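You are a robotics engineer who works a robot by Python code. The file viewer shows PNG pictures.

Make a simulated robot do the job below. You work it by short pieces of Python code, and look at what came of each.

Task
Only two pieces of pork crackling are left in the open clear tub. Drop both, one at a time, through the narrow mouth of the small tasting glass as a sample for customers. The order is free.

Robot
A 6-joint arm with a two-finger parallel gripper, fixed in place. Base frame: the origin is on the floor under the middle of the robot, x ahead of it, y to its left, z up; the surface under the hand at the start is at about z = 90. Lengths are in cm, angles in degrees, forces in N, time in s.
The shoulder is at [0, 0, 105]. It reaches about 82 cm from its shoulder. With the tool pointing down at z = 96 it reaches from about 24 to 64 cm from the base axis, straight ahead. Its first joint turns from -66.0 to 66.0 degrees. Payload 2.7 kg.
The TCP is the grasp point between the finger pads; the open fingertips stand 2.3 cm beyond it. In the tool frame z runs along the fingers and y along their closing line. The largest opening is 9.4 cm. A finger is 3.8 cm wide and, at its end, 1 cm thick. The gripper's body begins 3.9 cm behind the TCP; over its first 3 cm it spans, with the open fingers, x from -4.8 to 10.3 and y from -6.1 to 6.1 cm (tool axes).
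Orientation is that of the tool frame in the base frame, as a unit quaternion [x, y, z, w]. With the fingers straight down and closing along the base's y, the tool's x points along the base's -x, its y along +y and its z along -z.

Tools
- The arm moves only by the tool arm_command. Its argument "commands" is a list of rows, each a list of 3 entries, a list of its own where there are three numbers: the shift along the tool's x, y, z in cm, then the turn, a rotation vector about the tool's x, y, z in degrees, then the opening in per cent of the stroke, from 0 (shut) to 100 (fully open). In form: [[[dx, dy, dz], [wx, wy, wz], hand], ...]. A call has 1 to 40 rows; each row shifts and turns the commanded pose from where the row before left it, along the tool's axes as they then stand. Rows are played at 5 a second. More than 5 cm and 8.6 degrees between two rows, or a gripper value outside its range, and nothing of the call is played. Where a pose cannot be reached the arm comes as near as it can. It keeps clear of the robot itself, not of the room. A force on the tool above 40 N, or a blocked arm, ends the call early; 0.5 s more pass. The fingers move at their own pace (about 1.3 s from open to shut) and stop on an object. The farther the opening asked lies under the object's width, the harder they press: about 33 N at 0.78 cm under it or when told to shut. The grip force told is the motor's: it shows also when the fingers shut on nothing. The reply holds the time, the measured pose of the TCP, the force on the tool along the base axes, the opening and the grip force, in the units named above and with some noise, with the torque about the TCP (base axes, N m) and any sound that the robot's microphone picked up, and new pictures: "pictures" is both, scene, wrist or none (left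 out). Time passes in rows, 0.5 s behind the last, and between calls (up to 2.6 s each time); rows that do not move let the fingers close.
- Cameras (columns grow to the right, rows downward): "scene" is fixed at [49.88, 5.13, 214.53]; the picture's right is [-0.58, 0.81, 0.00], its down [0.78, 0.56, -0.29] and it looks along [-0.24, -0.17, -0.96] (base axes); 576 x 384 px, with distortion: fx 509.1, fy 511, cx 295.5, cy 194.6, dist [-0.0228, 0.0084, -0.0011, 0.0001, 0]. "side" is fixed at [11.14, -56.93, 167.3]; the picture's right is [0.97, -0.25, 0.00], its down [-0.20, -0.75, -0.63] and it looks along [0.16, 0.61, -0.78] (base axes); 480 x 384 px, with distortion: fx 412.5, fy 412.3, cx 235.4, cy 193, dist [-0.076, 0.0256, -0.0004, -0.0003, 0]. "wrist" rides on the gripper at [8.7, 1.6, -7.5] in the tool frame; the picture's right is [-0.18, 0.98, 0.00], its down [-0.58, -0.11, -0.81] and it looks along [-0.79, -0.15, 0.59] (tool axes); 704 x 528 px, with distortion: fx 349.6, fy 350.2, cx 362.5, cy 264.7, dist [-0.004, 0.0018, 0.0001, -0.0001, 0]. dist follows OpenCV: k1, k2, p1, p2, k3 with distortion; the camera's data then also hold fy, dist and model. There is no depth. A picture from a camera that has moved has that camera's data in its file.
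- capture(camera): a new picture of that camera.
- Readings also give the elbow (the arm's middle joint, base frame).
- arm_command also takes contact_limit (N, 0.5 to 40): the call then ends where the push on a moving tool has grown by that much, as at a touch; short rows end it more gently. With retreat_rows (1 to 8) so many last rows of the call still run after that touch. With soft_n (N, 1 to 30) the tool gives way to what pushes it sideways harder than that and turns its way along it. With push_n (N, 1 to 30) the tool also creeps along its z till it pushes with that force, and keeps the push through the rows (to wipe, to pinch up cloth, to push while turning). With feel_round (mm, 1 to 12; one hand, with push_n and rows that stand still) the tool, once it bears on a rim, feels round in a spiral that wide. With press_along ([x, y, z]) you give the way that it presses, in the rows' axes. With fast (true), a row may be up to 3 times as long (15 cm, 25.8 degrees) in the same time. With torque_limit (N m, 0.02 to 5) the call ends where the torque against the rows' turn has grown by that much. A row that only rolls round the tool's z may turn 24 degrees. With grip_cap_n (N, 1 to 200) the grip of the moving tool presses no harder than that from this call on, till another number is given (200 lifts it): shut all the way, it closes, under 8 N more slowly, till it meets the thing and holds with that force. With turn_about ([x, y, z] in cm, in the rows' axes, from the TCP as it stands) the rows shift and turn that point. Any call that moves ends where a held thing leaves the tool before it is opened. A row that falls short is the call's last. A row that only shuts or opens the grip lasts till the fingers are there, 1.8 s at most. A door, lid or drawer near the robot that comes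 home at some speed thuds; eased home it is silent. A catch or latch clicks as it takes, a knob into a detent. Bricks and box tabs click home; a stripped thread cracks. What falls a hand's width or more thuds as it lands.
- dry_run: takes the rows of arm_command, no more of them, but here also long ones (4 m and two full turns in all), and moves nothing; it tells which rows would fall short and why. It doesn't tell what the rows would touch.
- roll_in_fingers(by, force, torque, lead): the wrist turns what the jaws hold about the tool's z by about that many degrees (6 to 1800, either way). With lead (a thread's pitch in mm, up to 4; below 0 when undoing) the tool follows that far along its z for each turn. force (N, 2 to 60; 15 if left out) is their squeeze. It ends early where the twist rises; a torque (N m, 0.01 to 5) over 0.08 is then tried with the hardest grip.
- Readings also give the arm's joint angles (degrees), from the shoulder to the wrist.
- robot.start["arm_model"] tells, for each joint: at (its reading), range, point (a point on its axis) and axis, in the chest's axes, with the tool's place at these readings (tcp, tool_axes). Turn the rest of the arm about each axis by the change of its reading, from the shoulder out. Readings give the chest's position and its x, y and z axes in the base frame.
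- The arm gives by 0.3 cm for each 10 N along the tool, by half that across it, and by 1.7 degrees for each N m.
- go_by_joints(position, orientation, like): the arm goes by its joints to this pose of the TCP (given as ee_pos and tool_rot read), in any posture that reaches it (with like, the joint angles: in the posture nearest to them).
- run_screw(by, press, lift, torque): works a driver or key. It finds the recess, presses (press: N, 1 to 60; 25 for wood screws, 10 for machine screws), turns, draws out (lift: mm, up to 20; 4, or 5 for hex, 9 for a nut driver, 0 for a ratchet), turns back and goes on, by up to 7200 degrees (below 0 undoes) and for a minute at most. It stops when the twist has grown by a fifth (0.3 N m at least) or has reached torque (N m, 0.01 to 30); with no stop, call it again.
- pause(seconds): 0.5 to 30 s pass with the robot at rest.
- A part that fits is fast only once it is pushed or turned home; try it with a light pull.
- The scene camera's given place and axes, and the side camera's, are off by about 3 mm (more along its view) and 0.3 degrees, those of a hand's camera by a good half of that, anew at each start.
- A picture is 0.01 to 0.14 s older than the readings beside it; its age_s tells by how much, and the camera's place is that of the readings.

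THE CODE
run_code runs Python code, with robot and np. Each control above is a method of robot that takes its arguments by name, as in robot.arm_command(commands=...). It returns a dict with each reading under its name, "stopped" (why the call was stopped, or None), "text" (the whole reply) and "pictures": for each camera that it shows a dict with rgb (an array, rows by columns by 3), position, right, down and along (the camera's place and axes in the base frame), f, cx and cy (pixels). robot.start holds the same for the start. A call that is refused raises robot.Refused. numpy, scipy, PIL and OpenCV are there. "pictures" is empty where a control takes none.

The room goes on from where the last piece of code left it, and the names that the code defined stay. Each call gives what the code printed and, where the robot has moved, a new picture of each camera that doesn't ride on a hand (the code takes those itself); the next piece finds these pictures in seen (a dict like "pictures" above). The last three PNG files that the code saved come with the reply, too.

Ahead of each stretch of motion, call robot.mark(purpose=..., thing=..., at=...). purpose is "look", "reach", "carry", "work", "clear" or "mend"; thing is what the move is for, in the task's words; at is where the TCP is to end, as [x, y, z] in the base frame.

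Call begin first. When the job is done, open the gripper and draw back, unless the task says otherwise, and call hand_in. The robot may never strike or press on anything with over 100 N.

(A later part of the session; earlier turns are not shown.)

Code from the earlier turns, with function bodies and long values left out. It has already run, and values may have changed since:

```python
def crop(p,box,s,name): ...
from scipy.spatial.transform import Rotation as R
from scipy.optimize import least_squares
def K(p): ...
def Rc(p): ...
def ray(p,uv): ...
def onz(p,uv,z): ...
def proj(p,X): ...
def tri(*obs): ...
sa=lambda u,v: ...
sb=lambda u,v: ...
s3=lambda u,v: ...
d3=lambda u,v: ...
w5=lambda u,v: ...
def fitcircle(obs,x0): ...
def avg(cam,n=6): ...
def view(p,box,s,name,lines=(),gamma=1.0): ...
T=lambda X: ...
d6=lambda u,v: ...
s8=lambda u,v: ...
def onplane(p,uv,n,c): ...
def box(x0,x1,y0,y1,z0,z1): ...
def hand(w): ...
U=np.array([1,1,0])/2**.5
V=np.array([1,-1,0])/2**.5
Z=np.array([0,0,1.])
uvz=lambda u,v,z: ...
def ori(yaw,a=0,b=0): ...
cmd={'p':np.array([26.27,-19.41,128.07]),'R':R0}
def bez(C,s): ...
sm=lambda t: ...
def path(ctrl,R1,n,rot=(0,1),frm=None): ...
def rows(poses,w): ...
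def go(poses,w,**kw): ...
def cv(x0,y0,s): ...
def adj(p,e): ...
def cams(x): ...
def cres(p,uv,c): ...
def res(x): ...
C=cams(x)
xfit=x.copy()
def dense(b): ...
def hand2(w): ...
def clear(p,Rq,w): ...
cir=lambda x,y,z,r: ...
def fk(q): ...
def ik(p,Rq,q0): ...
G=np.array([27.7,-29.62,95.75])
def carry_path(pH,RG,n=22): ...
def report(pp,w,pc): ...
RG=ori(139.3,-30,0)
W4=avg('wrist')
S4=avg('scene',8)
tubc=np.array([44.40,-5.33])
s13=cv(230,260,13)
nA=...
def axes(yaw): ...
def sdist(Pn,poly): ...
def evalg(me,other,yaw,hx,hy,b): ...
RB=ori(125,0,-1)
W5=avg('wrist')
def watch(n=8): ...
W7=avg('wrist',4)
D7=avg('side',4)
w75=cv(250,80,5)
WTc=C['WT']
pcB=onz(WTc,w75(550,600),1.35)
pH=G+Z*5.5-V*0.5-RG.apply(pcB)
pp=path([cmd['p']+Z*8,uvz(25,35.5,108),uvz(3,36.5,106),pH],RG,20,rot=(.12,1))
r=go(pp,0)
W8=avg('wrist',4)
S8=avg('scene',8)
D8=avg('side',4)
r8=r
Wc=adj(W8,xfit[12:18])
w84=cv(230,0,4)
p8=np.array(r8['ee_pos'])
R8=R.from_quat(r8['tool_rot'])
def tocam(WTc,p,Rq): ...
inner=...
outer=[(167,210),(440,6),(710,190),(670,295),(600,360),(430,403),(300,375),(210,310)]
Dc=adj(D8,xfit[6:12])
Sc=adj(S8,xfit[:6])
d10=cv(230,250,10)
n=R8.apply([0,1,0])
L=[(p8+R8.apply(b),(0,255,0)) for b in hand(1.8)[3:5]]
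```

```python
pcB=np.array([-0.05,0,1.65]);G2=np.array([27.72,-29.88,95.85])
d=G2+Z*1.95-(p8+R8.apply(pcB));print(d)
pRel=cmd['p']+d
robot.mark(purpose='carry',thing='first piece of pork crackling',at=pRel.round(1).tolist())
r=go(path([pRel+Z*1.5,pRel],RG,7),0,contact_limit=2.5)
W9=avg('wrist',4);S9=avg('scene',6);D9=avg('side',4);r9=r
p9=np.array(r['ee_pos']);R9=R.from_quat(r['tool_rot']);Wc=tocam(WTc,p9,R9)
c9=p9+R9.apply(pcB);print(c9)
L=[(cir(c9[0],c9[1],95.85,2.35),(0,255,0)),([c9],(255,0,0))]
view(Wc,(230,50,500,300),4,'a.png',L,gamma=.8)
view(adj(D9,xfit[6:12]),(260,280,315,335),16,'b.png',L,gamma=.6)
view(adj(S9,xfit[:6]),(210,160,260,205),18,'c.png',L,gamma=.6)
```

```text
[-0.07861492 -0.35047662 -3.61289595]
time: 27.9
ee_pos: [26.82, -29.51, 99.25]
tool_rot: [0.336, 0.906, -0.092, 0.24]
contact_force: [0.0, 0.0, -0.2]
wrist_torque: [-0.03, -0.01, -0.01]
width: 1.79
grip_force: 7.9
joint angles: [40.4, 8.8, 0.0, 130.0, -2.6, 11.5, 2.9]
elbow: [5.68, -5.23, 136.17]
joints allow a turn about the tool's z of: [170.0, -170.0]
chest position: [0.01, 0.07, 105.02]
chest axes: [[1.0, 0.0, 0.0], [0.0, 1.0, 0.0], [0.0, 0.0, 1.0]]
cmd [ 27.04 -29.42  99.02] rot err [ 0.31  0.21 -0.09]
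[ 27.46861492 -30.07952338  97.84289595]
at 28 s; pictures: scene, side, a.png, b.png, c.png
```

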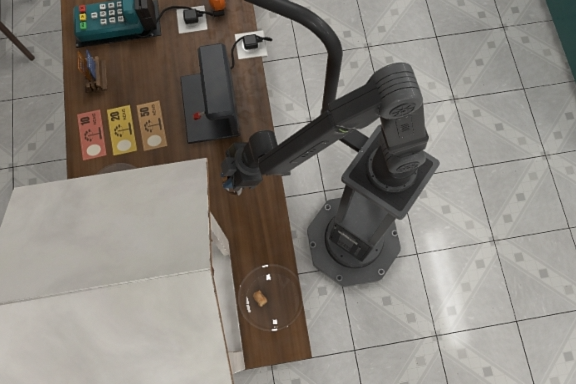

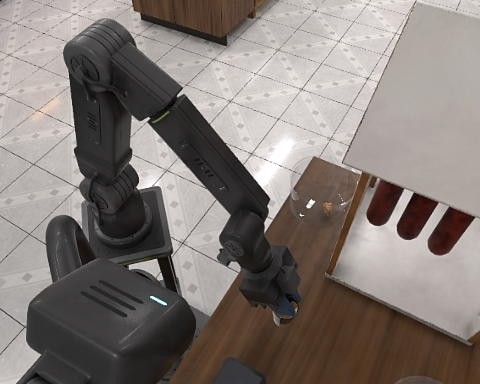

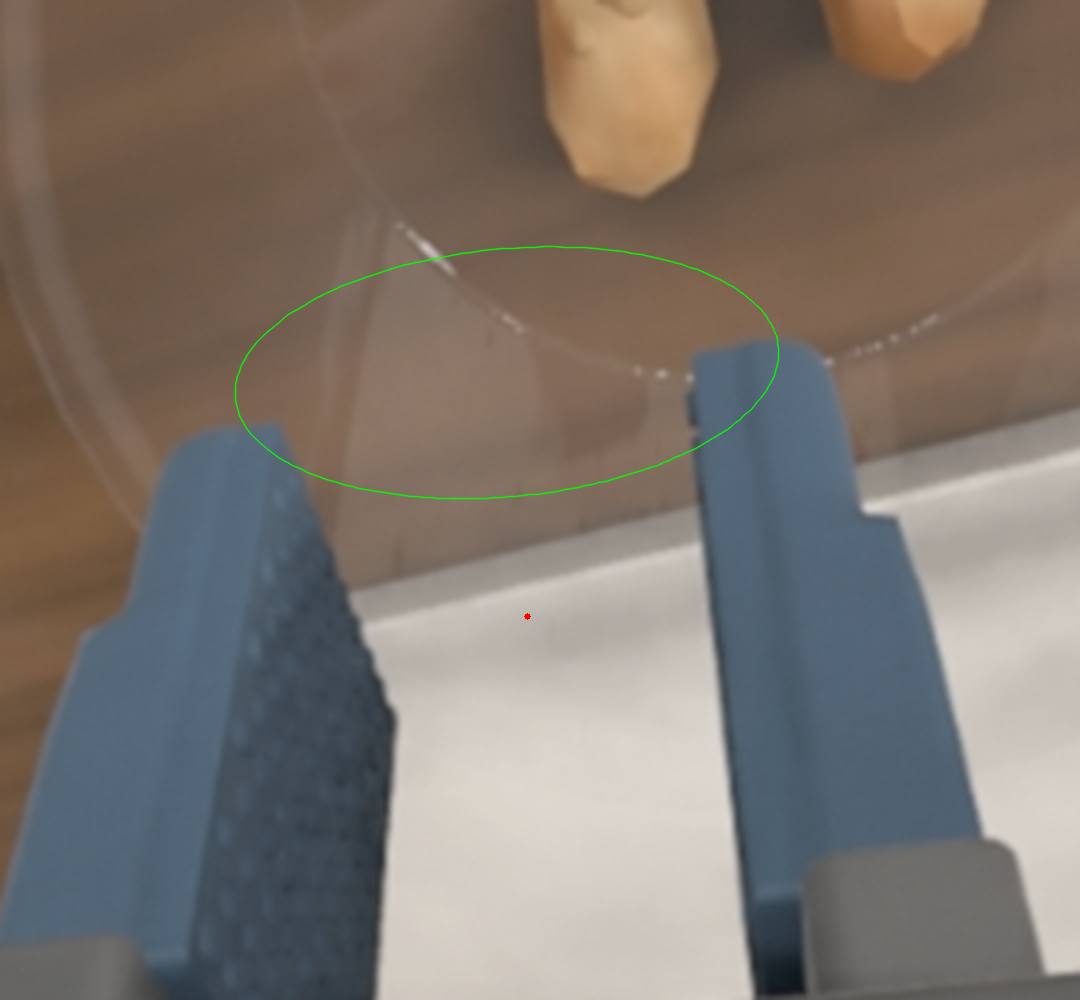

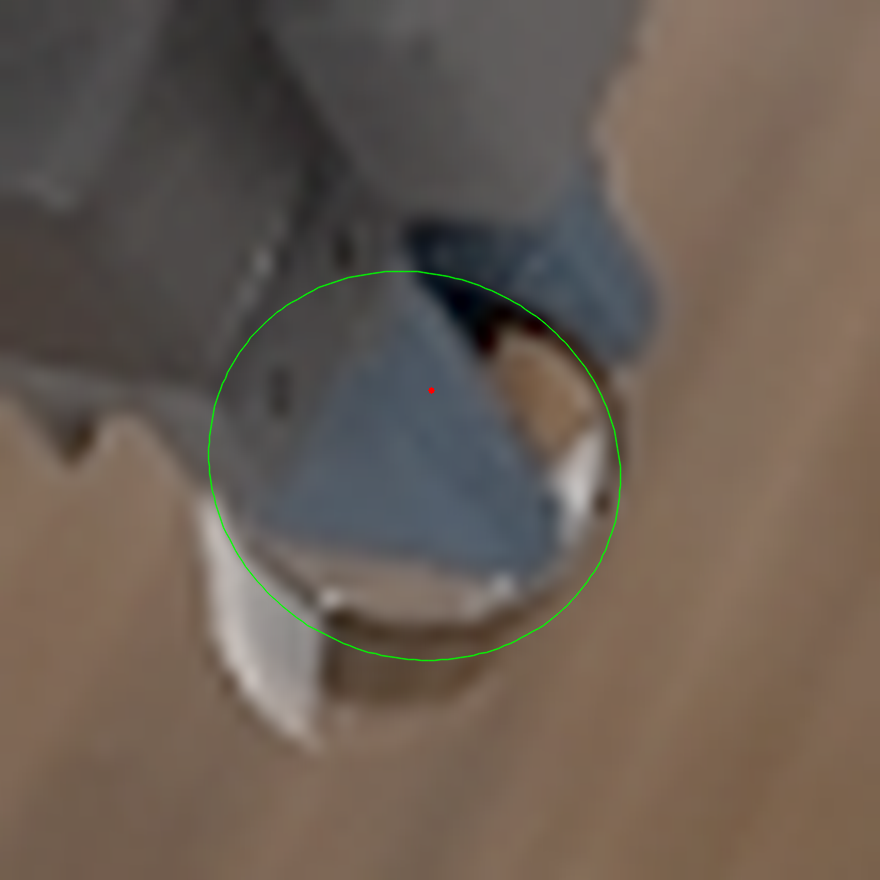

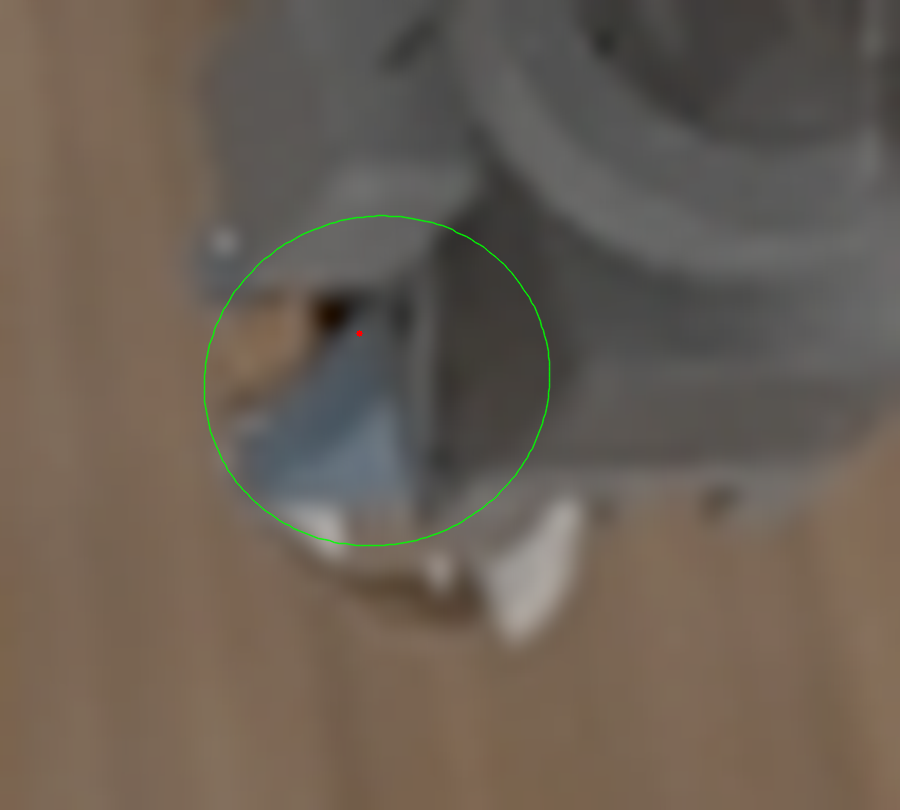

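```python
Wc['rgb']=W9['rgb']
view(Wc,(230,0,500,300),4,'a.png',L,gamma=.8)
```

```text
at 28 s; pictures: a.png
```

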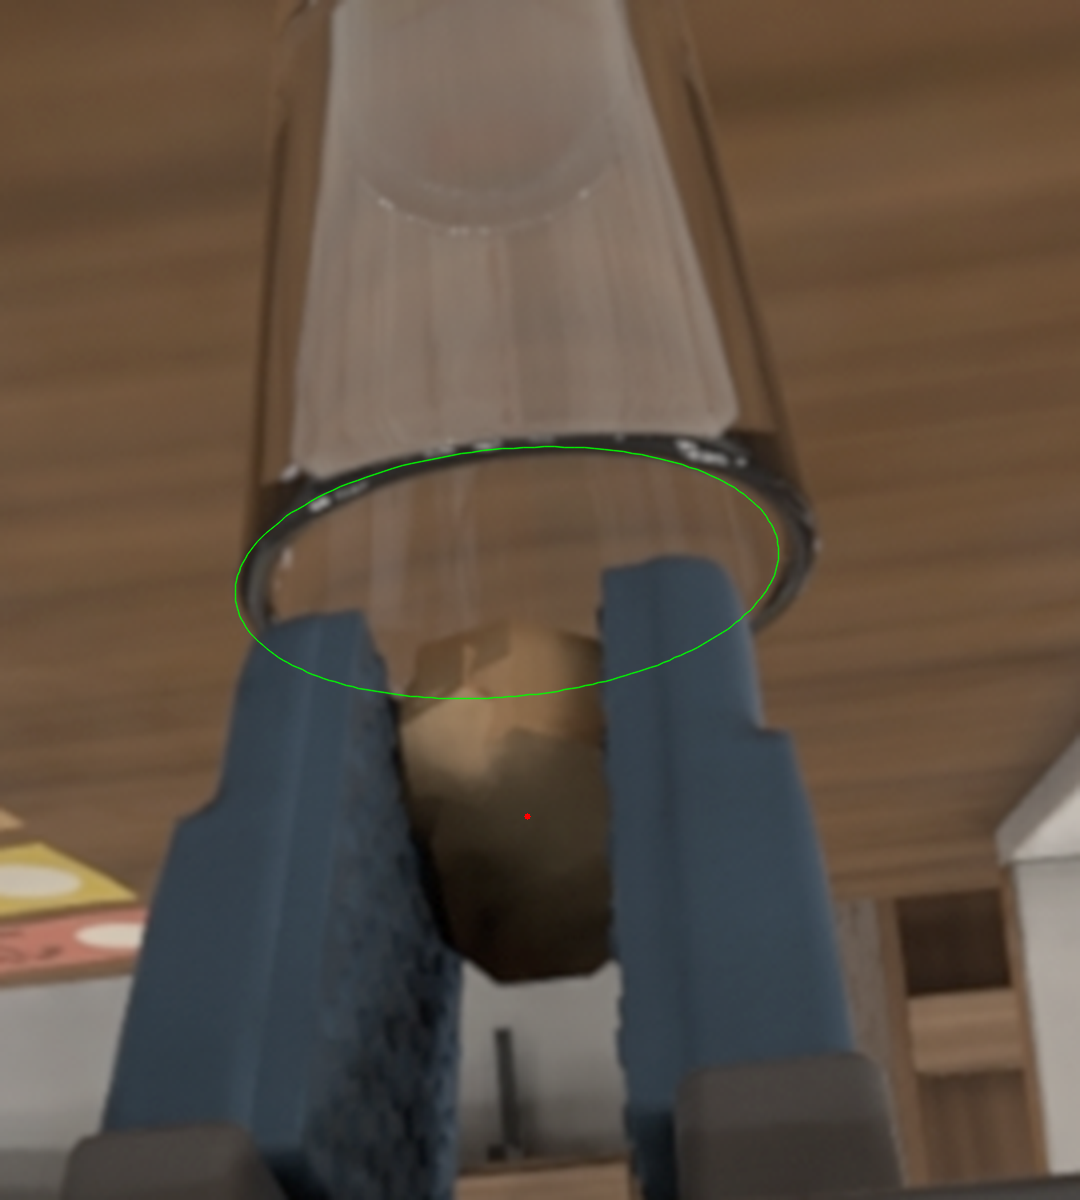

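```python
robot.mark(purpose='clear',thing='first piece of pork crackling',at=cmd['p'].round(1).tolist())
r=go([(cmd['p'],cmd['R'])],3.0)
Wx=avg('wrist',3);W10=avg('wrist',3);Wc['rgb']=W10['rgb']
view(Wc,(230,0,500,300),4,'a.png',gamma=.8)
```

```text
time: 28.6
ee_pos: [26.82, -29.51, 99.25]
tool_rot: [0.336, 0.906, -0.092, 0.24]
contact_force: [-1.3, 0.0, -0.5]
mean force: [0.03, 0.01, 0.11]
wrist_torque: [0.03, -0.04, -0.02]
width: 2.97
grip_force: 0.1
joint angles: [40.4, 8.8, 0.0, 130.0, -2.6, 11.5, 2.9]
elbow: [5.68, -5.23, 136.17]
joints allow a turn about the tool's z of: [170.0, -170.0]
chest position: [0.01, 0.07, 105.02]
chest axes: [[1.0, 0.0, 0.0], [0.0, 1.0, 0.0], [0.0, 0.0, 1.0]]
cmd [ 27.04 -29.42  99.02] rot err [ 0.31  0.21 -0.09]
at 29 s; pictures: scene, side, a.png
```

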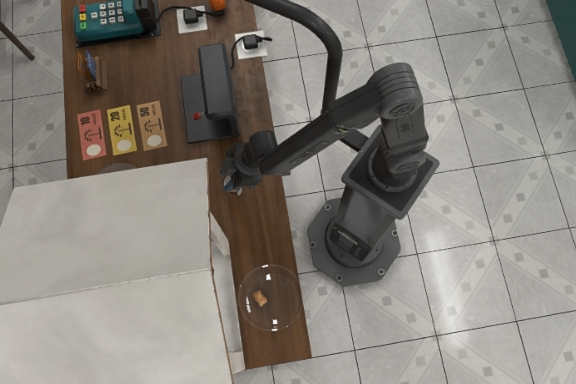

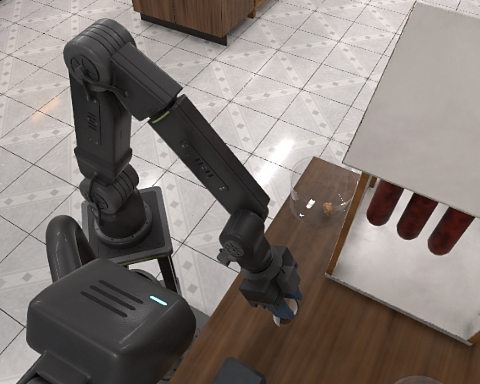

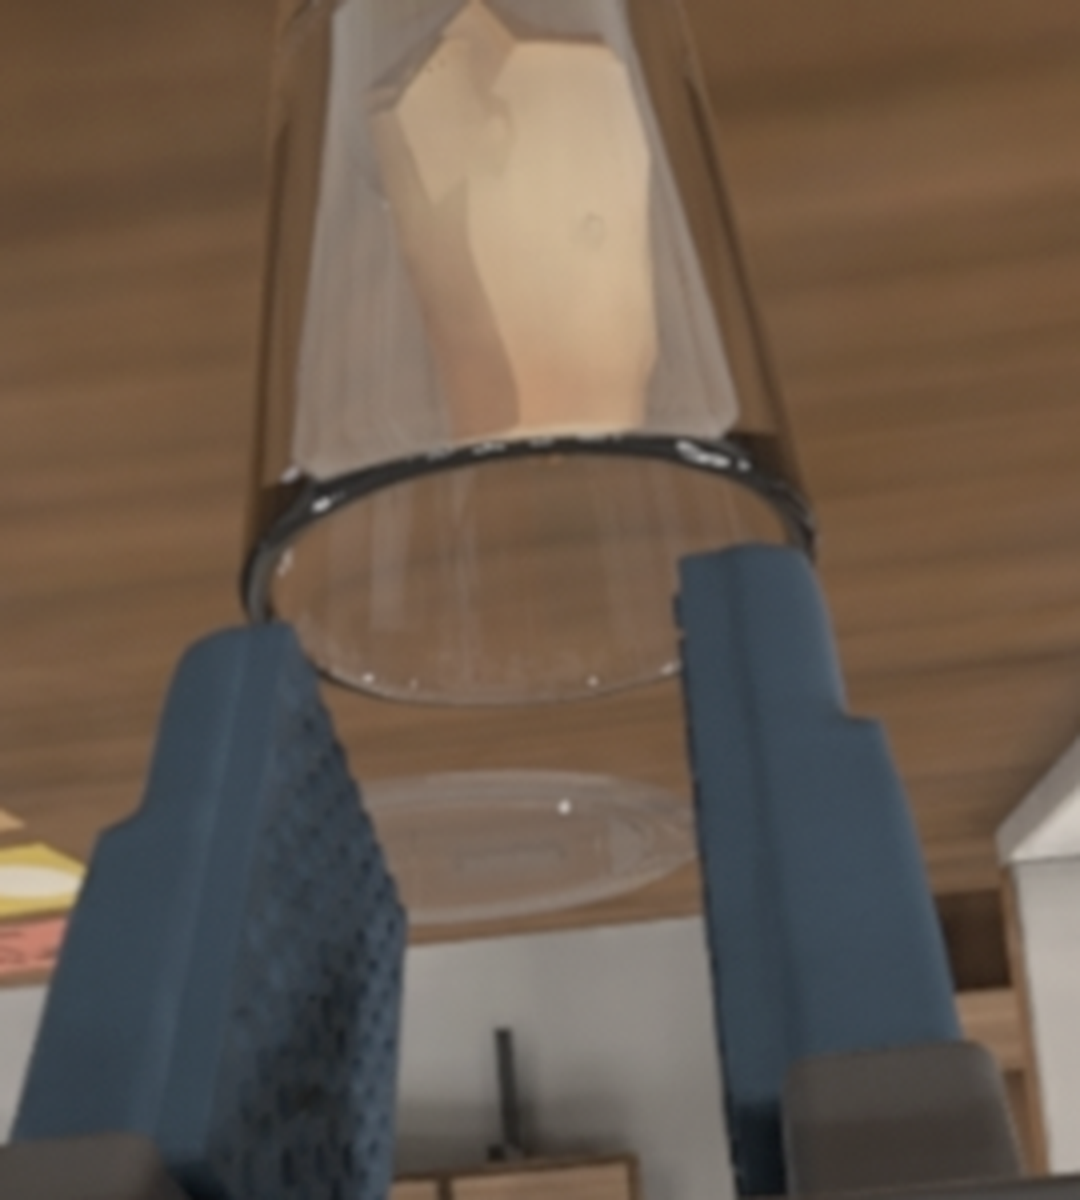

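```python
tubc=np.array([44.44,-5.31]);tc3=np.r_[tubc,0]
W5c=adj(W5,xfit[12:18]);W4c=adj(W4,xfit[12:18]);w53=cv(180,0,3);w44=cv(370,0,4);S4c=adj(S4,xfit[:6])
for n,a,b,c in[('bump+',(400,600),(632,645),(745,50)),('bump-',(385,393),(412,708),(462,110)),('near',(480,535),(548,570),None),('far',(303,450),(470,765),(510,192))]:
    ob=[(S4c,s13(*a)),(W5c,w53(*b))]+([(W4c,w44(*c))] if c else []);print(n,tri(*ob))
def cand(yaw,hx,hy,a,b):
    ex,ey=axes(yaw);m=np.c_[(nA-tc3)@ex-hx,(nA-tc3)@ey-hy];c=(m.min(0)+m.max(0))/2;half=np.abs(m[:,1]).max()+0.3
    Rq=ori(yaw,a,b);tip=tc3+ex*hx+ey*hy+Z*(90.45+abs(np.sin(np.radians(b)))*(half+.8)+abs(np.sin(np.radians(a)))*1.8)
    p=tip-Rq.apply([0,0,2.3]);return p,Rq,2*half,c,np.ptp(m[:,1])
for yaw in(70,75):
  for a,b in[(0,0),(-3,0),(-5,0),(-4,-2)]:
    best=None
    for hx in np.arange(-2.1,-.9,.1):
      for hy in np.arange(0,.6,.1):
        p,Rq,w,c,wd=cand(yaw,hx,hy,a,b);cl=clear(p,Rq,w)
        if cl[0]>=.55 and(best is None or abs(c[0])<abs(best[3][0])-1e-6):best=(round(hx,1),round(hy,1),round(w,1),c.round(2),round(wd,2),np.array(cl))
    print(yaw,a,b,best)
```

```text
bump+ (array([47.16, -6.86, 91.37]), [0.18, 0.09, 0.24])
bump- (array([44.37, -9.19, 91.75]), [0.12, 0.09, 0.19])
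near (array([45.37, -6.2 , 91.03]), [0.04, 0.04])
far (array([45.81, -9.77, 91.88]), [0.23, 0.21, 0.03])
70 0 0 (np.float64(-1.3), np.float64(0.0), np.float64(7.4), array([-0.69,  2.14]), np.float64(2.51), array([ 0.58, 99.38, 90.45, 90.45]))
70 -3 0 (np.float64(-1.5), np.float64(0.0), np.float64(7.4), array([-0.49,  2.14]), np.float64(2.51), array([ 0.55, 98.95, 90.44, 90.44]))
70 -5 0 (np.float64(-1.6), np.float64(0.0), np.float64(7.4), array([-0.39,  2.14]), np.float64(2.51), array([ 0.56, 98.66, 90.44, 90.44]))
70 -4 -2 (np.float64(-1.6), np.float64(0.1), np.float64(7.2), array([-0.39,  2.04]), np.float64(2.51), array([ 0.59, 98.98, 90.72, 90.44]))
75 0 0 (np.float64(-1.4), np.float64(0.1), np.float64(6.8), array([-0.83,  1.89]), np.float64(2.39), array([ 0.56, 99.38, 90.45, 90.45]))
75 -3 0 (np.float64(-1.8), np.float64(0.1), np.float64(6.8), array([-0.43,  1.89]), np.float64(2.39), array([ 0.56, 98.95, 90.44, 90.44]))
75 -5 0 (np.float64(-1.8), np.float64(0.3), np.float64(6.4), array([-0.43,  1.69]), np.float64(2.39), array([ 0.55, 98.66, 90.44, 90.44]))
75 -4 -2 (np.float64(-1.9), np.float64(0.4), np.float64(6.2), array([-0.33,  1.59]), np.float64(2.39), array([ 0.55, 98.96, 90.69, 90.44]))
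at 29 s; pictures: none, as the robot has not moved
```

```python
pA2,RA2,wA,cA2,_=cand(75,-1.72,0.2,-3,-1);print(pA2,wA,cA2,clear(pA2,RA2,wA))
zt=RA2.apply([0,0,1]);pA21=pA2-3.0*zt
pp=path([cmd['p']+Z*7-V*2,uvz(6,35,107),np.r_[pA21[:2],111]-V,pA21-10*zt,pA21],RA2,22,rot=(.08,.8))
ws=[3.0+(wA-3.0)*float(sm((i-3)/8)) for i in range(22)]
report(pp,wA,np.array([0,0,1.0]))
rw=rows(pp,ws);print(np.max([np.linalg.norm(r_[1]) for r_ in rw]));dr=robot.dry_run(commands=rw)['text'];print(dr)
near=[((q+Rq.apply(np.vstack(hand2(wA))))@V).max() for q,Rq in pp if q@U>2]
assert 'every row' in dr and min(clear(q,Rq,wA)[0] for q,Rq in pp)>0.7 and max(near)<42.3
robot.mark(purpose='reach',thing='second piece of pork crackling',at=pA2.round(1).tolist())
r=go(pp,ws)
W11=avg('wrist',4);p11=np.array(r['ee_pos']);R11=R.from_quat(r['tool_rot'])
Wc=tocam(WTc,p11,R11);Wc['rgb']=W11['rgb']
L=[(p11+3.1*zt+R11.apply(b),(0,255,0)) for b in hand(wA)[3:5]]+[(nA,(255,0,0)),(cir(*tubc,90.28,6.28),(255,0,0))]
view(Wc,(180,0,580,280),3,'a.png',L,gamma=.8)
view(Wc,(310,80,510,240),6,'b.png',gamma=.8)
```

```text
[44.18039363 -6.8965137  92.91192962] 6.5624027741739575 [-0.50667412  1.78804538] (np.float64(0.64), np.float64(99.03), np.float64(90.57), np.float64(90.44))
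uvz [-1.7 39.8 99.3] tub -27.22 low 97.1 maxv 43.0 [ 40.   9. 130.  -1.  11.   1.]
uvz [-1.6 39.6 99.9] tub -27.08 low 97.8 maxv 42.7 [ 40.   7. 130.  -1.  13.   2.]
uvz [ -1.4  39.3 100.9] tub -26.59 low 98.8 maxv 42.3 [ 40.   5. 130.  -3.  15.   5.]
uvz [ -0.8  38.8 102.2] tub -25.66 low 100.0 maxv 41.6 [ 38.   3. 130.  -7.  18.  13.]
uvz [  0.4  38.2 103.4] tub 9 low 101.2 maxv 41.1 [ 35.   1. 130. -11.  22.  22.]
uvz [  2.1  37.6 104.5] tub 9 low 102.3 maxv 40.9 [ 32.  -1. 130. -15.  27.  32.]
uvz [  4.1  37.1 105.4] tub 9 low 103.2 maxv 40.6 [ 27.  -1. 128. -17.  32.  43.]
uvz [  6.4  36.7 106.1] tub 9 low 103.9 maxv 40.5 [ 23.  -1. 126. -17.  37.  52.]
uvz [  8.9  36.3 106.7] tub 9 low 104.4 maxv 40.4 [ 19.   0. 123. -17.  43.  62.]
uvz [ 11.6  36.  107.1] tub 9 low 104.8 maxv 40.3 [ 15.   2. 119. -16.  48.  70.]
uvz [ 14.3  35.8 107.3] tub 9 low 105.0 maxv 40.3 [ 11.   5. 115. -14.  52.  78.]
uvz [ 17.1  35.6 107.3] tub 9 low 105.0 maxv 40.2 [  8.   8. 111. -12.  56.  85.]
uvz [ 19.7  35.5 107. ] tub 9 low 104.7 maxv 40.2 [  6.  11. 107.  -9.  58.  91.]
uvz [ 22.2  35.5 106.3] tub 9 low 104.0 maxv 40.4 [  4.  14. 103.  -7.  60.  97.]
uvz [ 24.3  35.5 105. ] tub 9 low 102.7 maxv 40.7 [  2.  18. 101.  -6.  60. 101.]
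uvz [ 25.7  35.6 103.2] tub 9 low 100.9 maxv 40.9 [  1.  21.  99.  -5.  59. 104.]
uvz [ 26.3  35.7 101.2] tub 1.49 low 98.9 maxv 41.1 [  1.  24. 100.  -4.  57. 106.]
uvz [26.5 35.8 99.4] tub 1.55 low 97.1 maxv 41.2 [  1.  25. 100.  -4.  54. 106.]
uvz [26.5 35.9 98. ] tub 1.34 low 95.7 maxv 41.2 [  1.  27. 101.  -4.  52. 106.]
uvz [26.5 36.  96.8] tub 1.19 low 94.5 maxv 41.3 [  1.  28. 101.  -4.  50. 106.]
uvz [26.5 36.  96.1] tub 1.09 low 93.9 maxv 41.3 [  1.  29. 102.  -4.  49. 106.]
uvz [26.5 36.  95.9] tub 1.06 low 93.6 maxv 41.3 [  1.  29. 102.  -4.  49. 107.]
6.513851082117244
every row is in reach
Traceback (most recent call last):
  File "code29", line 9, in <module>
    assert 'every row' in dr and min(clear(q,Rq,wA)[0] for q,Rq in pp)>0.7 and max(near)<42.3
           ^^^^^^^^^^^^^^^^^^^^^^^^^^^^^^^^^^^^^^^^^^^^^^^^^^^^^^^^^^^^^^^^^^^^^^^^^^^^^^^^^^
AssertionError
at 29 s; pictures: scene, side
```

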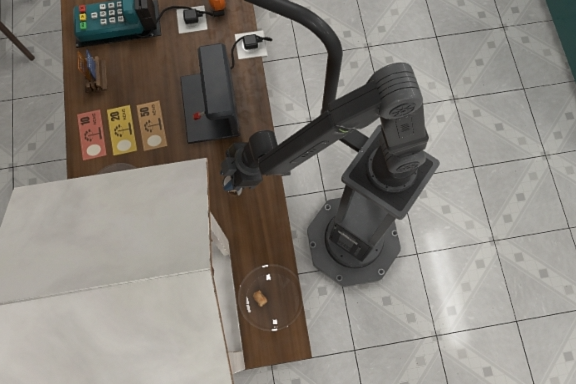

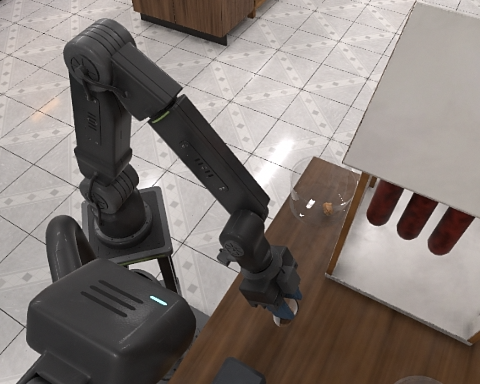

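```python
assert min(clear(q,Rq,wA)[0] for q,Rq in pp if q@U>8)>0.7 and max(near)<42.3
robot.mark(purpose='reach',thing='second piece of pork crackling',at=pA2.round(1).tolist())
r=go(pp,ws)
W11=avg('wrist',4);p11=np.array(r['ee_pos']);R11=R.from_quat(r['tool_rot'])
Wc=tocam(WTc,p11,R11);Wc['rgb']=W11['rgb']
L=[(p11+3.1*zt+R11.apply(b),(0,255,0)) for b in hand(wA)[3:5]]+[(nA,(255,0,0)),(cir(*tubc,90.28,6.28),(255,0,0))]
view(Wc,(180,0,580,280),3,'a.png',L,gamma=.8)
view(Wc,(310,80,510,240),6,'b.png',gamma=.8)
D11=avg('side',4);S11=avg('scene',4)
view(D11,(262,285,312,335),16,'c.png',gamma=.8)
```

```text
time: 33.4
ee_pos: [44.14, -6.85, 96.07]
tool_rot: [0.792, 0.61, -0.017, 0.022]
contact_force: [0.0, -0.9, -1.2]
wrist_torque: [-0.02, 0.01, 0.0]
width: 6.38
grip_force: 0.0
joint angles: [1.3, 28.8, 0.0, 101.8, -4.2, 49.4, 106.2]
elbow: [17.86, -0.49, 131.64]
joints allow a turn about the tool's z of: [60.0, -280.0]
chest position: [0.01, 0.07, 105.02]
chest axes: [[1.0, 0.0, 0.0], [0.0, 1.0, 0.0], [0.0, 0.0, 1.0]]
cmd [44.17 -6.73 95.91] rot err [ 0.18 -0.08 -0.19]
at 33 s; pictures: scene, side, a.png, b.png, c.png
```

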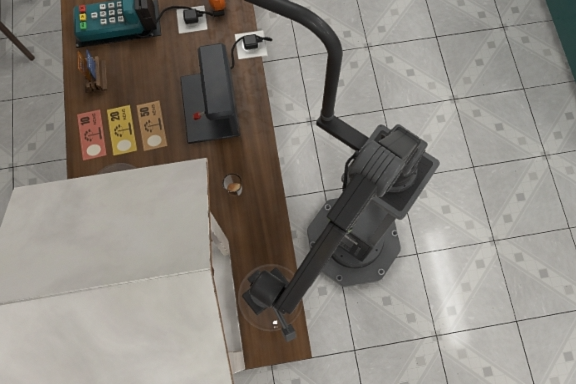

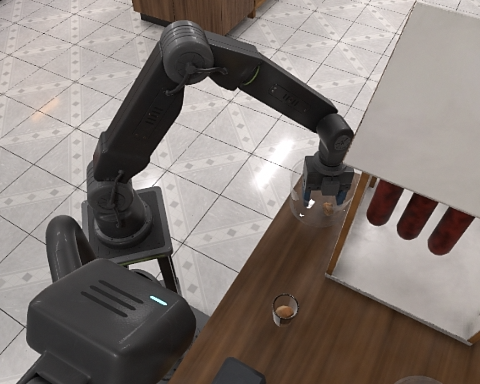

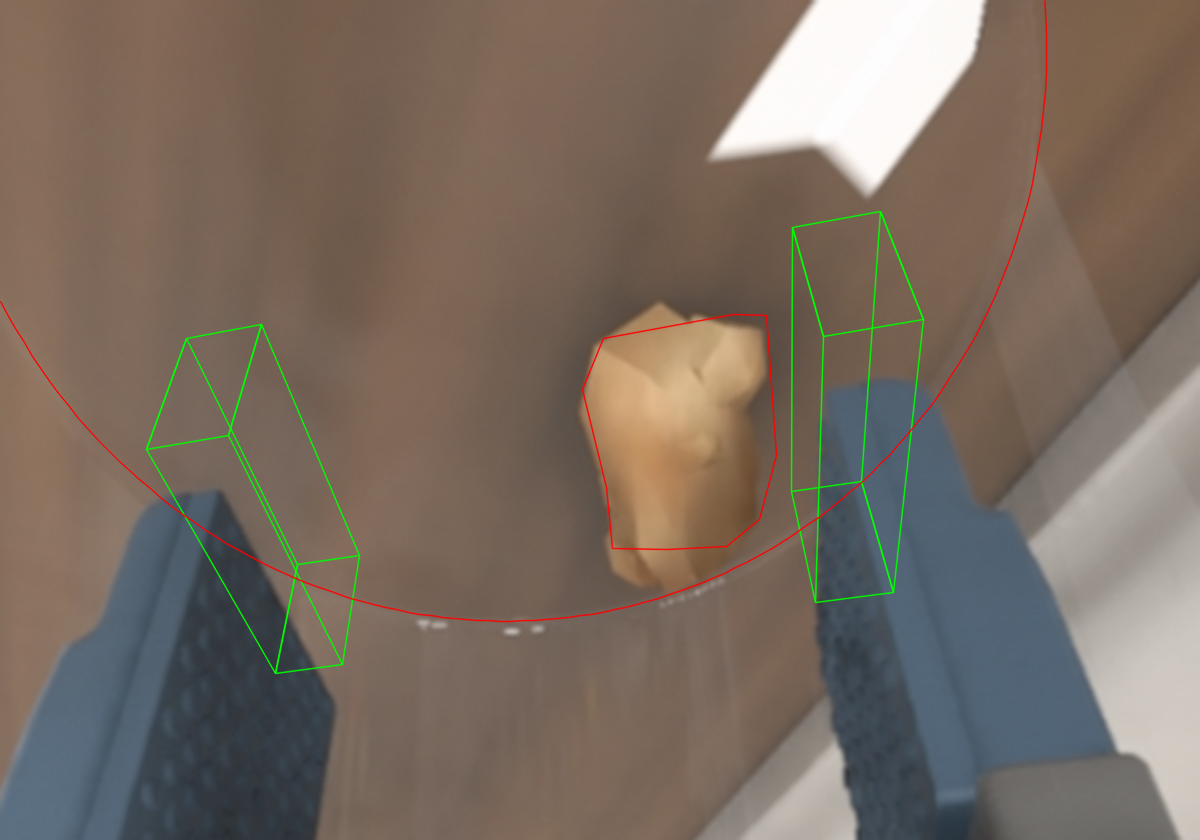

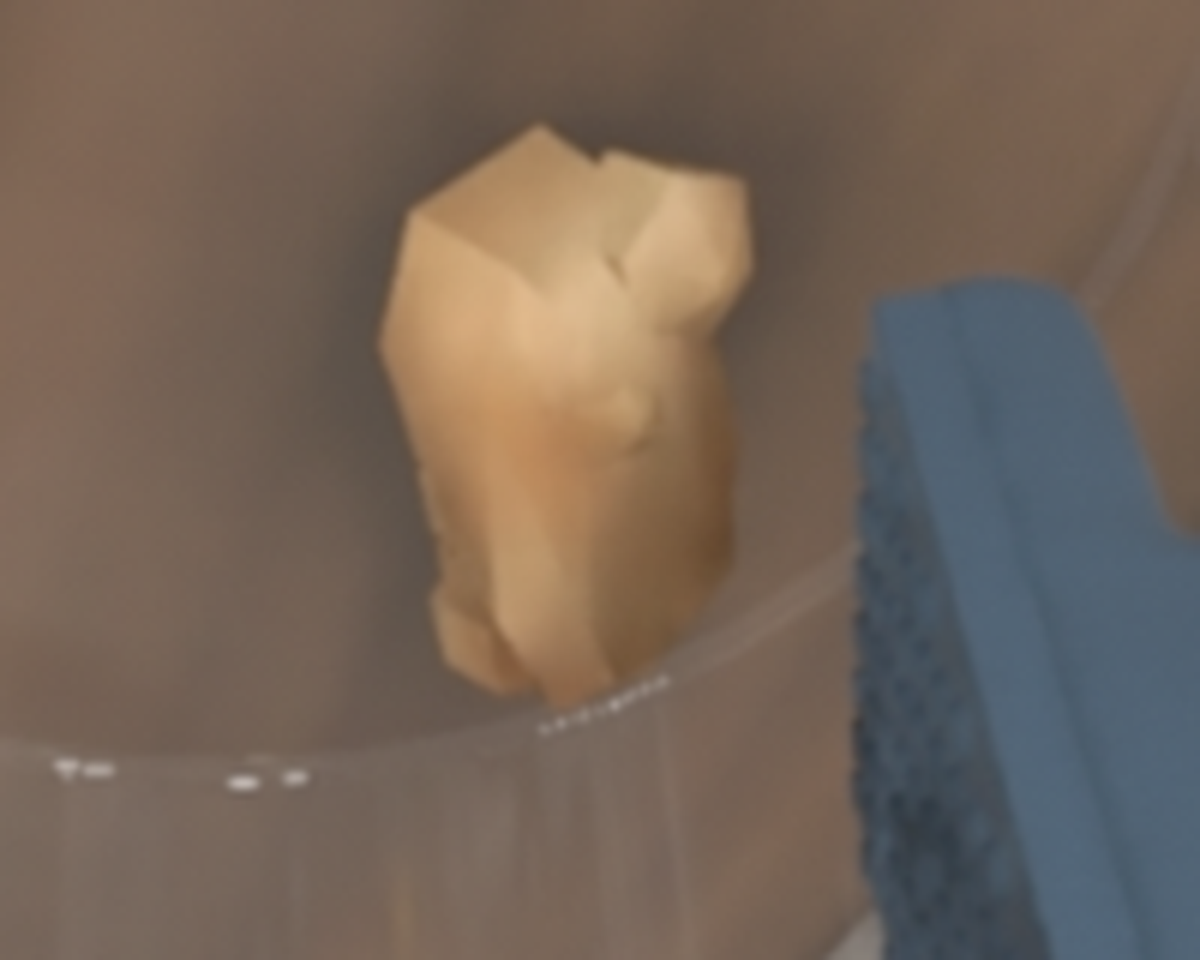

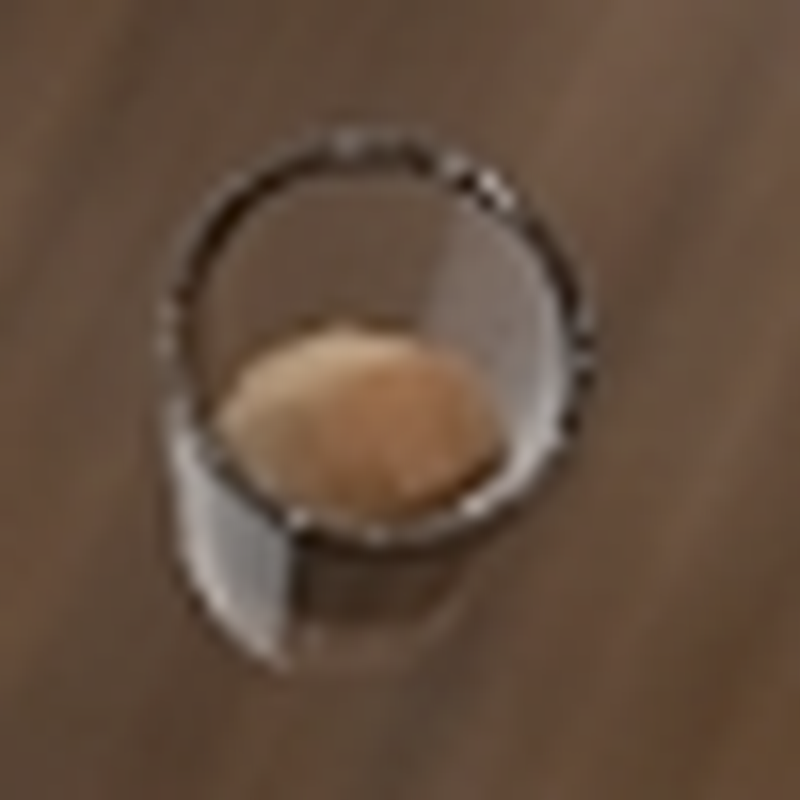

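```python
r=go(path([cmd['p']+3.1*zt],RA2,7),wA,contact_limit=3)
if not r['stopped']:
    r=go([(cmd['p'],cmd['R'])],0,grip_cap_n=10)
W12a=avg('wrist',1);Wx=avg('wrist',5);W12=avg('wrist',3)
view(W12a,(250,80,490,280),5,'a.png',gamma=.7);view(W12,(250,80,490,280),5,'b.png',gamma=.7)
```

```text
time: 35.3
ee_pos: [44.06, -7.06, 93.01]
tool_rot: [0.792, 0.61, -0.017, 0.023]
contact_force: [-0.5, -0.3, 0.0]
wrist_torque: [0.02, -0.01, -0.03]
width: 6.38
grip_force: 0.1
joint angles: [1.5, 32.2, 0.0, 103.1, -4.6, 44.7, 106.5]
elbow: [19.24, -0.53, 130.68]
joints allow a turn about the tool's z of: [60.0, -280.0]
chest position: [0.01, 0.07, 105.02]
chest axes: [[1.0, 0.0, 0.0], [0.0, 1.0, 0.0], [0.0, 0.0, 1.0]]
cmd [44.18 -6.9  92.81] rot err [ 0.09 -0.15 -0.18]
time: 38.8
ee_pos: [44.06, -7.06, 93.01]
tool_rot: [0.792, 0.61, -0.017, 0.023]
contact_force: [-0.8, 0.0, -0.8]
mean force: [-0.05, 0.12, 0.0]
wrist_torque: [0.04, 0.02, 0.0]
width: 2.01
grip_force: 7.6
joint angles: [1.5, 32.2, 0.0, 103.1, -4.6, 44.7, 106.5]
elbow: [19.24, -0.53, 130.68]
joints allow a turn about the tool's z of: [60.0, -280.0]
chest position: [0.01, 0.07, 105.02]
chest axes: [[1.0, 0.0, 0.0], [0.0, 1.0, 0.0], [0.0, 0.0, 1.0]]
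cmd [44.18 -6.9  92.81] rot err [ 0.09 -0.15 -0.18]
at 39 s; pictures: scene, side, a.png, b.png
```

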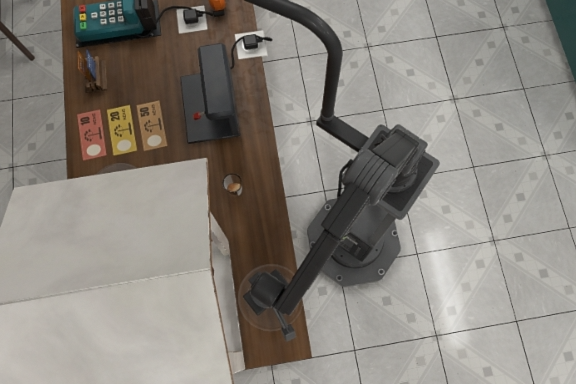

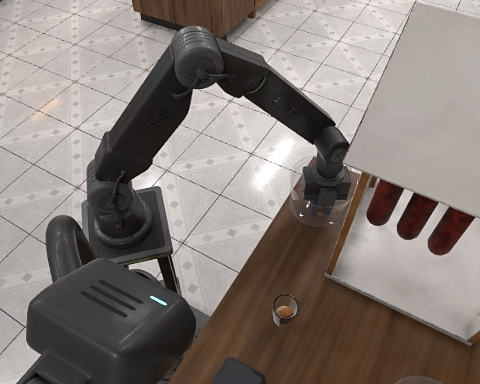

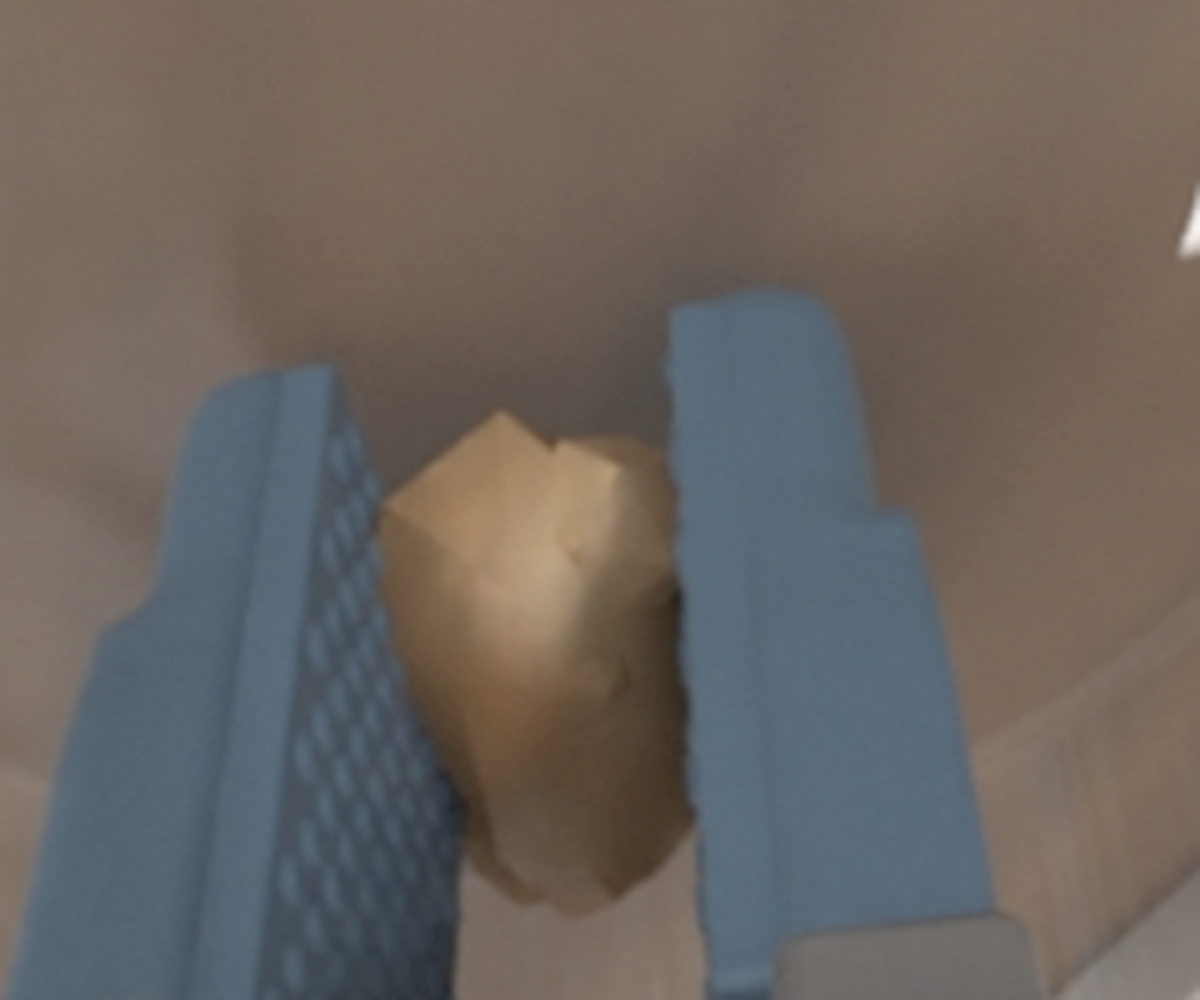

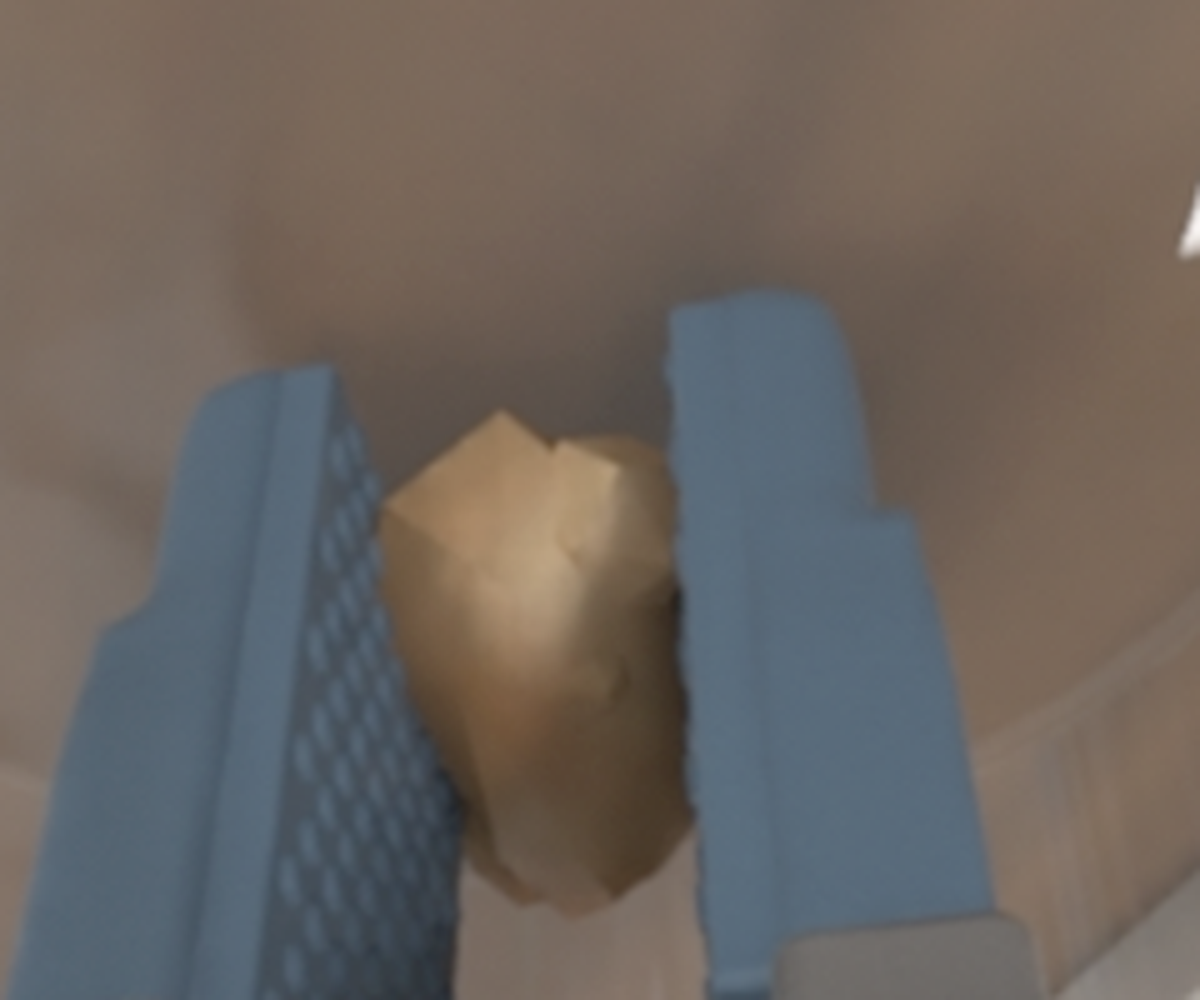

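```python
robot.mark(purpose='carry',thing='second piece of pork crackling',at=pRel.round(1).tolist())
r=go(path([cmd['p']-6*zt],RA2,7),0)
W13=avg('wrist',4);D13=avg('side',4)
view(W13,(250,80,490,280),5,'a.png',gamma=.7)
view(D13,(295,165,355,225),14,'b.png',gamma=.7)
```

```text
time: 40.4
ee_pos: [44.07, -6.57, 99.05]
tool_rot: [0.792, 0.61, -0.017, 0.023]
contact_force: [-0.3, 0.3, -1.1]
wrist_torque: [0.04, -0.02, 0.01]
width: 1.99
grip_force: 9.1
joint angles: [1.0, 25.8, 0.0, 100.5, -4.0, 53.6, 106.2]
elbow: [16.39, -0.35, 132.73]
joints allow a turn about the tool's z of: [60.0, -270.0]
chest position: [0.01, 0.07, 105.02]
chest axes: [[1.0, 0.0, 0.0], [0.0, 1.0, 0.0], [0.0, 0.0, 1.0]]
cmd [44.16 -6.57 98.8 ] rot err [ 0.09 -0.15 -0.18]
at 40 s; pictures: scene, side, a.png, b.png
```

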